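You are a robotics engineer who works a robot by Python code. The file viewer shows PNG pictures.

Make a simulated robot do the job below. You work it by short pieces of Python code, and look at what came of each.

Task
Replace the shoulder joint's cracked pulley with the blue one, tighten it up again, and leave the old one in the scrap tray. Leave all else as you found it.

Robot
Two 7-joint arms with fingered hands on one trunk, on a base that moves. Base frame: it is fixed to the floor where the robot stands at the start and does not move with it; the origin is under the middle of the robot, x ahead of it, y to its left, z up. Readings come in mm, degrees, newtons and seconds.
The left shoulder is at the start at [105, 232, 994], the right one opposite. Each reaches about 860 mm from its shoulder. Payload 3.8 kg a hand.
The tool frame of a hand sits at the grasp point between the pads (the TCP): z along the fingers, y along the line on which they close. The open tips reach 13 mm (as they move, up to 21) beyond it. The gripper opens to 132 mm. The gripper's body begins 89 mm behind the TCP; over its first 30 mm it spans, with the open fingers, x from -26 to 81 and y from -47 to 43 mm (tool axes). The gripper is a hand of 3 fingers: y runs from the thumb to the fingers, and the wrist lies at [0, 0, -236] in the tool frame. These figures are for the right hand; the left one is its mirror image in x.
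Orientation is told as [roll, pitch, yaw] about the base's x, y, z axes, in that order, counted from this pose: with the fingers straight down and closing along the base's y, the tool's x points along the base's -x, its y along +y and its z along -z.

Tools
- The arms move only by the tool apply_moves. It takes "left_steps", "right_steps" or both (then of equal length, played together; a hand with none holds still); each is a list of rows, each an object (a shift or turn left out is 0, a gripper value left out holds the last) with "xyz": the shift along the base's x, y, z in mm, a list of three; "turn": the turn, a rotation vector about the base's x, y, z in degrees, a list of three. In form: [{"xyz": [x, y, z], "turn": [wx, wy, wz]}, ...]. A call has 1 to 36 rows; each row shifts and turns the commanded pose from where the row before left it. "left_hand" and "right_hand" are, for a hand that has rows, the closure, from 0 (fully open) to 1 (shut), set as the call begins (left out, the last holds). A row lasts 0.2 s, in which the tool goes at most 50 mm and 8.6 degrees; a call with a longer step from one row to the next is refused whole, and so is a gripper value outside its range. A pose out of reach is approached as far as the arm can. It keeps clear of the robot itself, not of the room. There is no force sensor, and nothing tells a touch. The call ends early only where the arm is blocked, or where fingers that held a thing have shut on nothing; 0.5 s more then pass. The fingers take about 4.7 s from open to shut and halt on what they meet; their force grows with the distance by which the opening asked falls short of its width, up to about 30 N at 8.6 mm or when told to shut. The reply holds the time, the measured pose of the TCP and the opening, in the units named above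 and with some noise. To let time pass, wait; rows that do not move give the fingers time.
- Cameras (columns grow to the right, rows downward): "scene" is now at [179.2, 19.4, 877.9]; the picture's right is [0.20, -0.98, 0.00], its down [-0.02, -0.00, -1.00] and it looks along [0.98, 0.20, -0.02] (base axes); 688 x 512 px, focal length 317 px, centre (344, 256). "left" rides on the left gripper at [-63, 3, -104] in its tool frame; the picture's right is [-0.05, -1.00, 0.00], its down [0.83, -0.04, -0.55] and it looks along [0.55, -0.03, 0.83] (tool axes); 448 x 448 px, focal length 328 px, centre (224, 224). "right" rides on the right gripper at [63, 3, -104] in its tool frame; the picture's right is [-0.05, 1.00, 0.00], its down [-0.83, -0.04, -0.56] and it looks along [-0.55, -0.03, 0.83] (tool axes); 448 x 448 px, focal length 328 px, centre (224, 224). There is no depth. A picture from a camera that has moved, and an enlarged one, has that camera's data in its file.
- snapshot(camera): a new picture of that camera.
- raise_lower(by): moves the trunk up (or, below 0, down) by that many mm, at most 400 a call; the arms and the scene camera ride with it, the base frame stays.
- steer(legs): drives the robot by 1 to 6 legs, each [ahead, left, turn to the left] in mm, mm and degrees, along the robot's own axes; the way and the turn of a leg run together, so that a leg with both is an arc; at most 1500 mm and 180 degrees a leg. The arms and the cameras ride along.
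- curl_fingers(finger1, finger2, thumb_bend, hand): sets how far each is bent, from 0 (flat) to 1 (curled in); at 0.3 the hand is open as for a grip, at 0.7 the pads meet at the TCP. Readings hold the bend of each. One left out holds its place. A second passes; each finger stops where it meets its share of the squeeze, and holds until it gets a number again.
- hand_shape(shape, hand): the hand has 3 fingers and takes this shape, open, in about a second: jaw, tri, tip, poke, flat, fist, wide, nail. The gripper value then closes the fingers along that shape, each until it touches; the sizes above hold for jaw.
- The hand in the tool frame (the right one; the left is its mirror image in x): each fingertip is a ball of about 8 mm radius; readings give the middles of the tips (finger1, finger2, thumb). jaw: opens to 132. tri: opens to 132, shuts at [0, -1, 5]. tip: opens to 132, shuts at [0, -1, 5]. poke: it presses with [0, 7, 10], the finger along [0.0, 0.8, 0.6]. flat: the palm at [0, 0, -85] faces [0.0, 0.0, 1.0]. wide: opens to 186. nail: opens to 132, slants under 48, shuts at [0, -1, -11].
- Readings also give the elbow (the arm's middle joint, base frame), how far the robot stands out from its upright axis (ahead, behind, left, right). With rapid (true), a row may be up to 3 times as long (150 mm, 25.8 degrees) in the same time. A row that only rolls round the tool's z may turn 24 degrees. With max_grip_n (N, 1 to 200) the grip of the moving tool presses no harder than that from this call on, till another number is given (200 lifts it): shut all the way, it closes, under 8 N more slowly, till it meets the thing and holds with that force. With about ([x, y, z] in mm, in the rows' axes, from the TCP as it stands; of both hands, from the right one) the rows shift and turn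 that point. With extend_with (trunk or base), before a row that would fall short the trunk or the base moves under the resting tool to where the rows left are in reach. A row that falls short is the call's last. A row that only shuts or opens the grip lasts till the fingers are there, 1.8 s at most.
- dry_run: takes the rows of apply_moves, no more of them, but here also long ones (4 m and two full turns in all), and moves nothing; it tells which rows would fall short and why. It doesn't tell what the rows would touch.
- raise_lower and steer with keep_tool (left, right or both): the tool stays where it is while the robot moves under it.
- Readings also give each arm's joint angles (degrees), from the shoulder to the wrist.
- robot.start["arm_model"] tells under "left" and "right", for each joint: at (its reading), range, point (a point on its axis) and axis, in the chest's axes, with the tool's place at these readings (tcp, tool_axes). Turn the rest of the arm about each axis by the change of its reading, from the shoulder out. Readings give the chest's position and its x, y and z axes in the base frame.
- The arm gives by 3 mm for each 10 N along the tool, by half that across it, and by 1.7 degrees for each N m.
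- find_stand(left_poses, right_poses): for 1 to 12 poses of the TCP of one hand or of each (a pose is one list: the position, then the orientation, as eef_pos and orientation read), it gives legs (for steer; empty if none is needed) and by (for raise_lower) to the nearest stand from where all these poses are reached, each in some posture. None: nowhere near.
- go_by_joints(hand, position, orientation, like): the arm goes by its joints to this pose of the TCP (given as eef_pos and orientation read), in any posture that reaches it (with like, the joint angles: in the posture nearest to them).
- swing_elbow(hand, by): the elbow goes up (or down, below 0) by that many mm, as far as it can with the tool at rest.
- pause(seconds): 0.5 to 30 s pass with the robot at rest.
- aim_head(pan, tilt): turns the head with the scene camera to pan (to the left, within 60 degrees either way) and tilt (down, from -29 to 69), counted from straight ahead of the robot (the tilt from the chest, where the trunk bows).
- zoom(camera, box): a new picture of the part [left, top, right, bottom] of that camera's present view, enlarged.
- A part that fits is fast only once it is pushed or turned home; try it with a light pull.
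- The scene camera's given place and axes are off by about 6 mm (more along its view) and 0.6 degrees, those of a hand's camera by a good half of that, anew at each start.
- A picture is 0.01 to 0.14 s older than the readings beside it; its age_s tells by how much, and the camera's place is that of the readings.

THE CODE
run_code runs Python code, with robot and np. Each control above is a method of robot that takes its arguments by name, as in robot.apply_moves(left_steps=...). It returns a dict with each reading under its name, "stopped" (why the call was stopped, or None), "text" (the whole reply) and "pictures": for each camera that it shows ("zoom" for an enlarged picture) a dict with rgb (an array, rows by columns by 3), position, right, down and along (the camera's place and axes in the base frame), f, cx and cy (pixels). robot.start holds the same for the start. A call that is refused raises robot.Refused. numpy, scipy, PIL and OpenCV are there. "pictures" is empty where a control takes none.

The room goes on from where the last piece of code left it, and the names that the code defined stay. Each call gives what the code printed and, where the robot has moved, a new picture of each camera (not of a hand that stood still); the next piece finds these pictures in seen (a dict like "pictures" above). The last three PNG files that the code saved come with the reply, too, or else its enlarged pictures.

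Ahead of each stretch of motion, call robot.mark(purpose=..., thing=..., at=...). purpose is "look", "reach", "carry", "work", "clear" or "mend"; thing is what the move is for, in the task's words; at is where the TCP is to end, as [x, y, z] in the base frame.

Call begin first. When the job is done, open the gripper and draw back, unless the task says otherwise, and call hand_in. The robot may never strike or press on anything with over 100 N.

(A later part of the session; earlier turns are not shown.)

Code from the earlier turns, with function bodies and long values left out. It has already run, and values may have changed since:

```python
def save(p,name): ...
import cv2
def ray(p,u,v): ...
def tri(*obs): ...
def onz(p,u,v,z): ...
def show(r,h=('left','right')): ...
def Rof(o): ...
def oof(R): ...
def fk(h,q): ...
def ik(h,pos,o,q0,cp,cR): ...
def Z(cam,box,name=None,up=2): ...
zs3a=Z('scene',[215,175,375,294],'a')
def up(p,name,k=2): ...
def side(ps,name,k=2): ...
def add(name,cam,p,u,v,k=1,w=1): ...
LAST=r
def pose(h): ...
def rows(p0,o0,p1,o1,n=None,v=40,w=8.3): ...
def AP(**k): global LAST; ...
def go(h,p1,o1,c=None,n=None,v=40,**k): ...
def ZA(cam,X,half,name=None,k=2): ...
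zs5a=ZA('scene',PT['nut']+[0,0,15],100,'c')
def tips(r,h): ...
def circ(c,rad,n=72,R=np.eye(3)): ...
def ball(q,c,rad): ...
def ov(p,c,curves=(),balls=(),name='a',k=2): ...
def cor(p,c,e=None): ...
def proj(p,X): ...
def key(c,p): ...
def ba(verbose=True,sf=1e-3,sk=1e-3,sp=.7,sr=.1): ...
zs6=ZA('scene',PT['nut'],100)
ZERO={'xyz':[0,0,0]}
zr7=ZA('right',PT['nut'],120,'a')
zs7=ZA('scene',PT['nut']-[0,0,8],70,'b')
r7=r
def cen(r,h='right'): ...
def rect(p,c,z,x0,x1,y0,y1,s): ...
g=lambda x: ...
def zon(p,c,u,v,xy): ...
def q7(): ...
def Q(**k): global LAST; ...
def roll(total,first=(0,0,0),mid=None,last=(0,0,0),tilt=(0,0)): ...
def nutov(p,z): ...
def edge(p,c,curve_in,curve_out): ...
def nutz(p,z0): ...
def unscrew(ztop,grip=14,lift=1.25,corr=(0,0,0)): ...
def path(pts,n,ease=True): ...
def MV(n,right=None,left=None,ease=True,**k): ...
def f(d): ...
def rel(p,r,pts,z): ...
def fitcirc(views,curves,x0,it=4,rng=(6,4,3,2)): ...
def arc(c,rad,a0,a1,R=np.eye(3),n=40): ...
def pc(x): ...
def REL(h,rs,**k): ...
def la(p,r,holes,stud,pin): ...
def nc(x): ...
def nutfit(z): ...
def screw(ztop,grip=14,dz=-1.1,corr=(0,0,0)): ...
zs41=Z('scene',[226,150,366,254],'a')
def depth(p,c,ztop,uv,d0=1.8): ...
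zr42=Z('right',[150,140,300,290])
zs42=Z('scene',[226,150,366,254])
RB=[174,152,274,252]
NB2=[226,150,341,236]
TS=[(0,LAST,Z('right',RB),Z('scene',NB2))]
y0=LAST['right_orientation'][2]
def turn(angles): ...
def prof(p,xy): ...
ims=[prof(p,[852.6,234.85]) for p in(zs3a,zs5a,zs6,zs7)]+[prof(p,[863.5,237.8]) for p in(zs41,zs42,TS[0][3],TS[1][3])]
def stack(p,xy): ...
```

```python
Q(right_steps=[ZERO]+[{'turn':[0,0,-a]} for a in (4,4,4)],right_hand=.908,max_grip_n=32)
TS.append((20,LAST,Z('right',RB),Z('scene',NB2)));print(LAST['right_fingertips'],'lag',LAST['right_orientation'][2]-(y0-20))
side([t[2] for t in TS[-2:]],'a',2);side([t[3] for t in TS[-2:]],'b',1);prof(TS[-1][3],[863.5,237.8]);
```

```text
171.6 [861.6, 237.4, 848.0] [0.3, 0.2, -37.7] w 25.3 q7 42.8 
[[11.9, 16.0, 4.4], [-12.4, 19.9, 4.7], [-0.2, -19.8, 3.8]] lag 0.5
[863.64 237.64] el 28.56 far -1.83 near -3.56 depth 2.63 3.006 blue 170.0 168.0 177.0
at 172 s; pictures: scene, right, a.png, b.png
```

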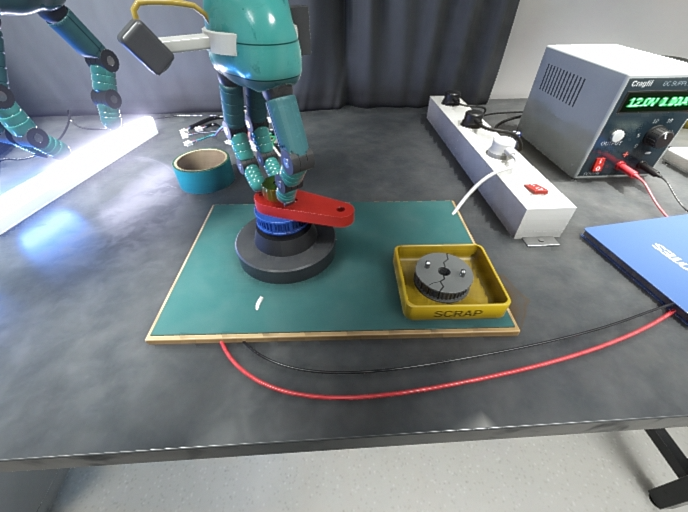

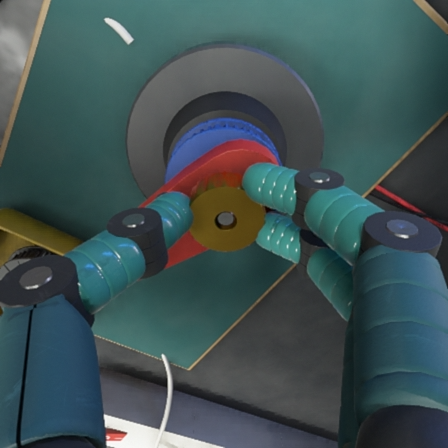

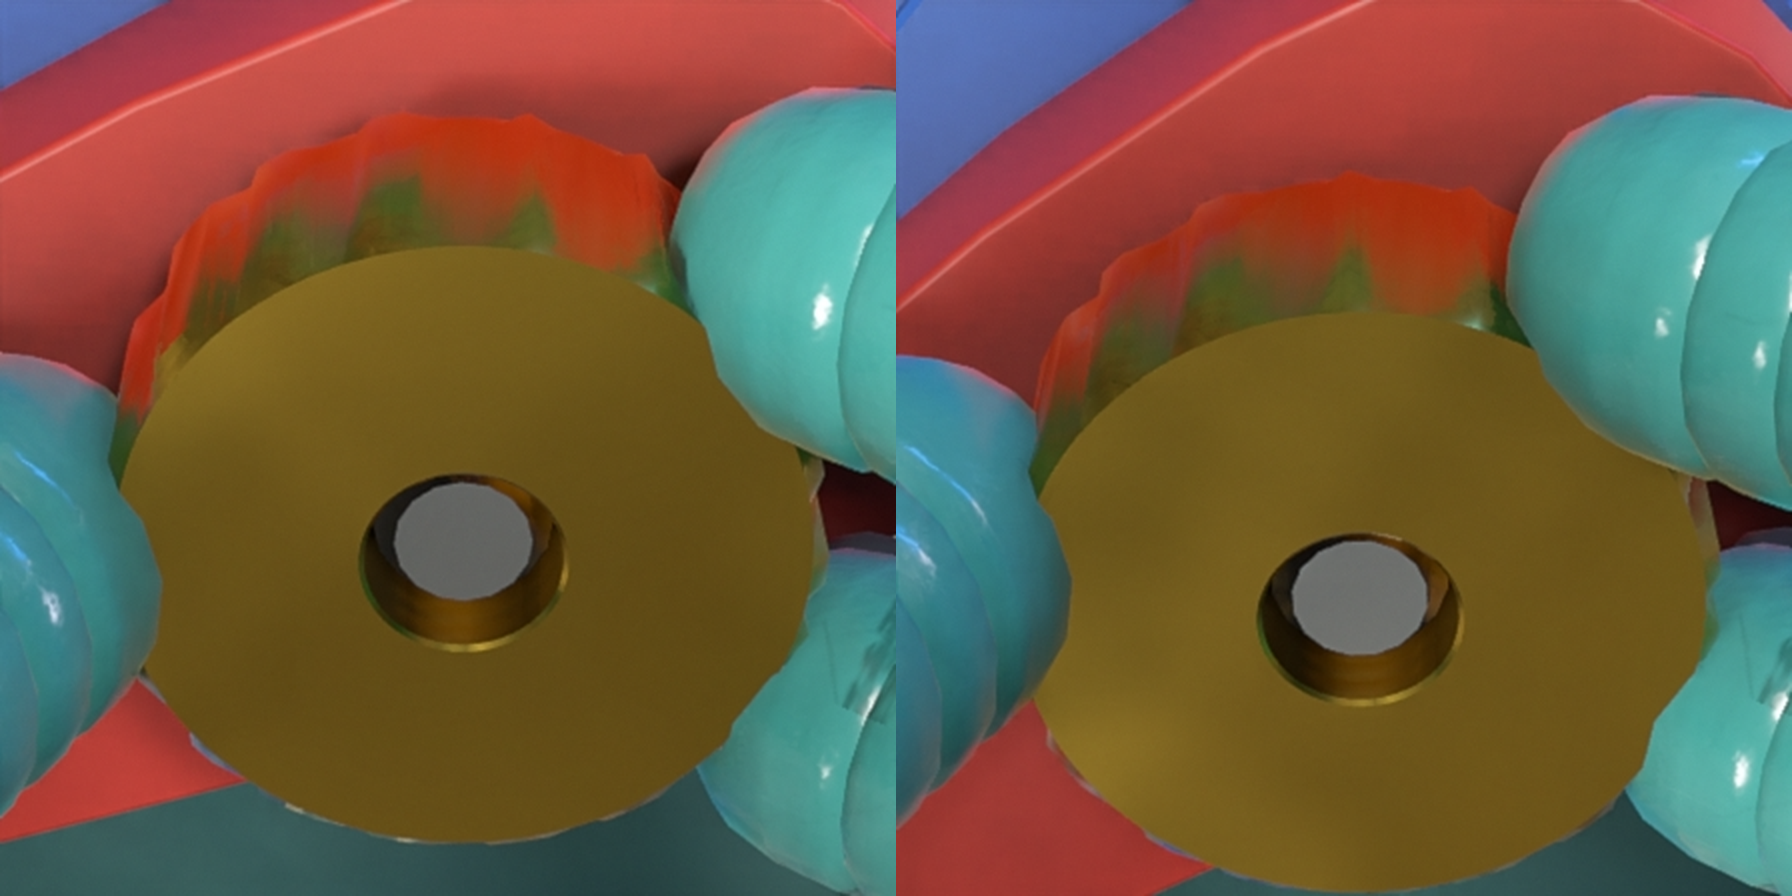

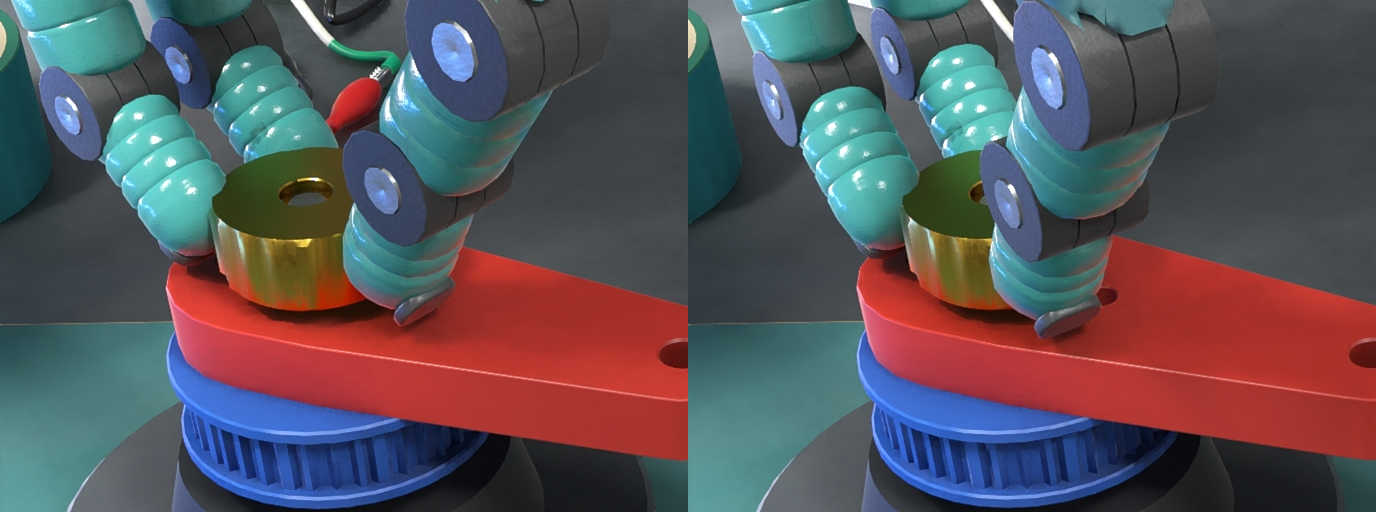

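```python
robot.mark(purpose='clear',thing='nut',at=[860,60,960])
Q(right_steps=[ZERO],right_hand=.65)
c=np.r_[pose('right')]
r=AP(right_steps=[{'xyz':[0,0,12]},{'xyz':[0,0,24]}]+path([c+[0,0,36,0,0,0],[c[0],c[1],945,0,0,c[5]],[860,60,960,0,0,c[5]]],8),right_hand=0.0)
zf=Z('scene',[226,160,376,272],'a');zfc=Z('scene',[130,120,540,425],'b');zfl=Z('left',[150,280,318,448],'c');prof(zf,[863.5,237.8]);
```

```text
172.9 [865.1, 236.0, 850.2] [0.3, 0.1, -38.4] w 46.9 q7 43.2 
t 175.4 stopped None
right [858.4, 61.3, 959.5] [-0.2, 0.0, -38.2] w 131.8 bend [0.3, 0.3, 0.28] tips [[11.6, 73.7, 5.0], [-12.3, 73.7, 5.1], [-0.8, -74.6, 5.4]] 
   q [108.8, 61.9, -84.2, 116.7, 100.4, -80.4, 42.9] elbow [852.7, -232.3, 1240.0]
base [425.1, 54.1, 17.8] chest [436.2, 60.3, 1152.8] [0.9179, 0.2944, -0.2661] trunk [-449.0, 33.0] out [581.0, 280.0, 510.0, 476.0] head [-3.1, 42.0]
EXTRA ["right joints allow a turn about the tool's z of: [130.0, -210.0]"]
[863.58 237.93] el 28.39 far -0.49 near -4.93 depth 1.885 1.519 blue 81.0 11.0 32.0
at 175 s; pictures: scene, right, a.png, b.png, c.png
```

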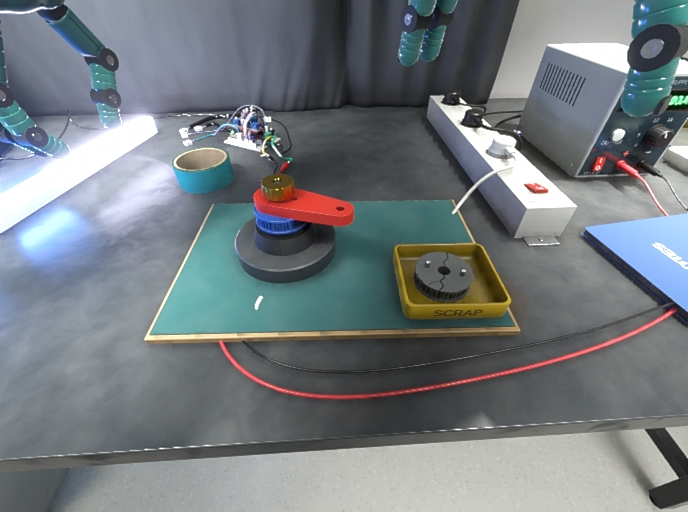

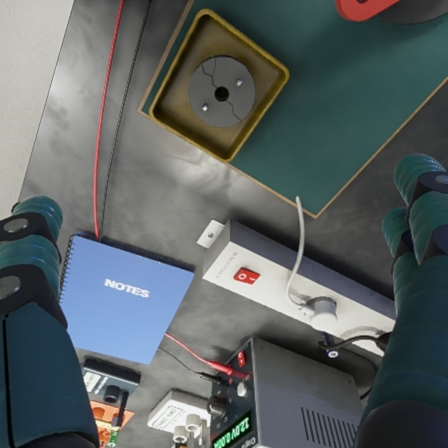

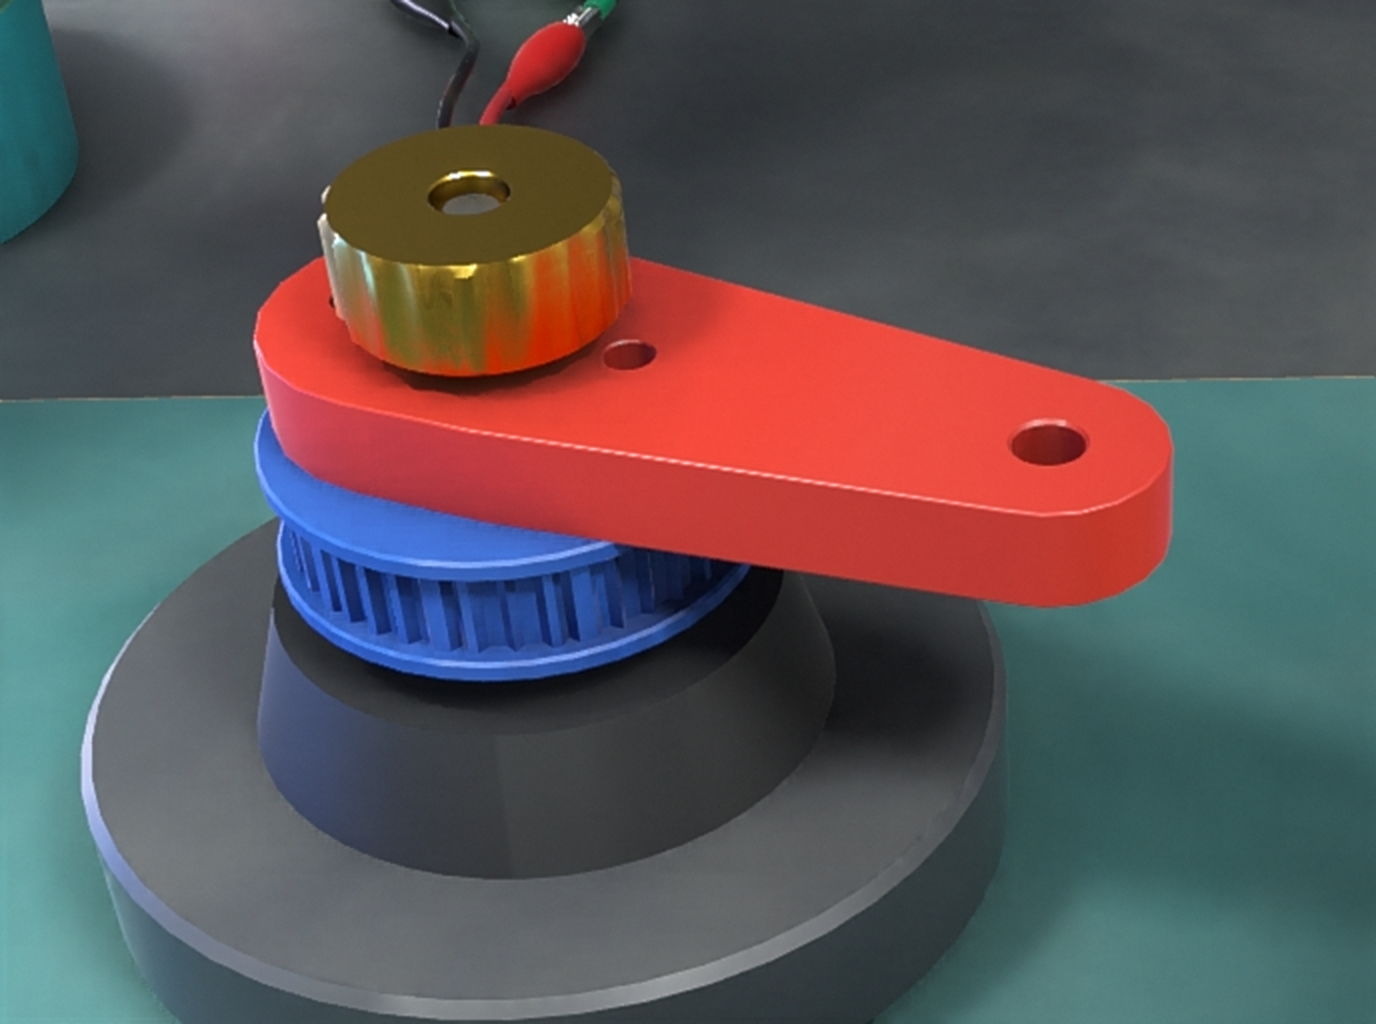

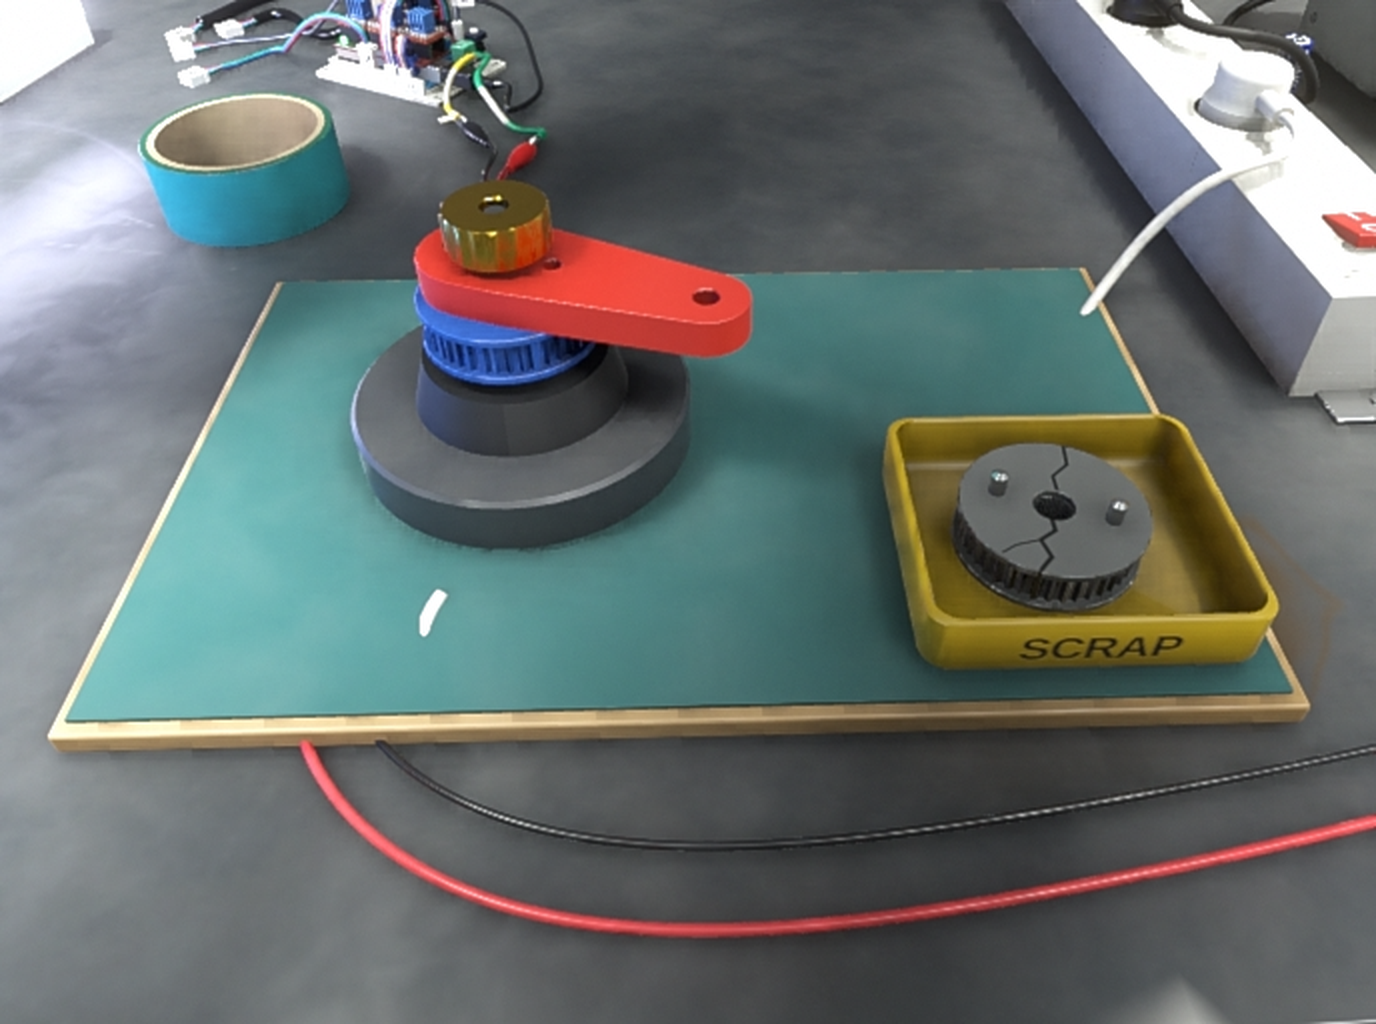

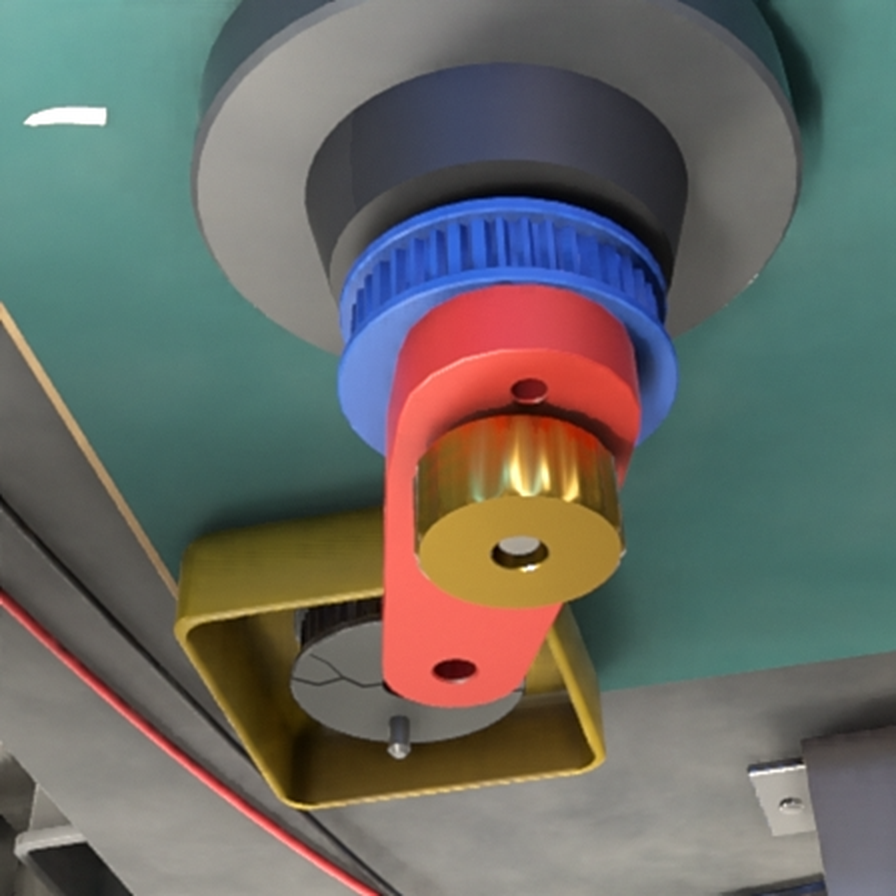

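Request:
hand_in()

```text
Handed in.
```

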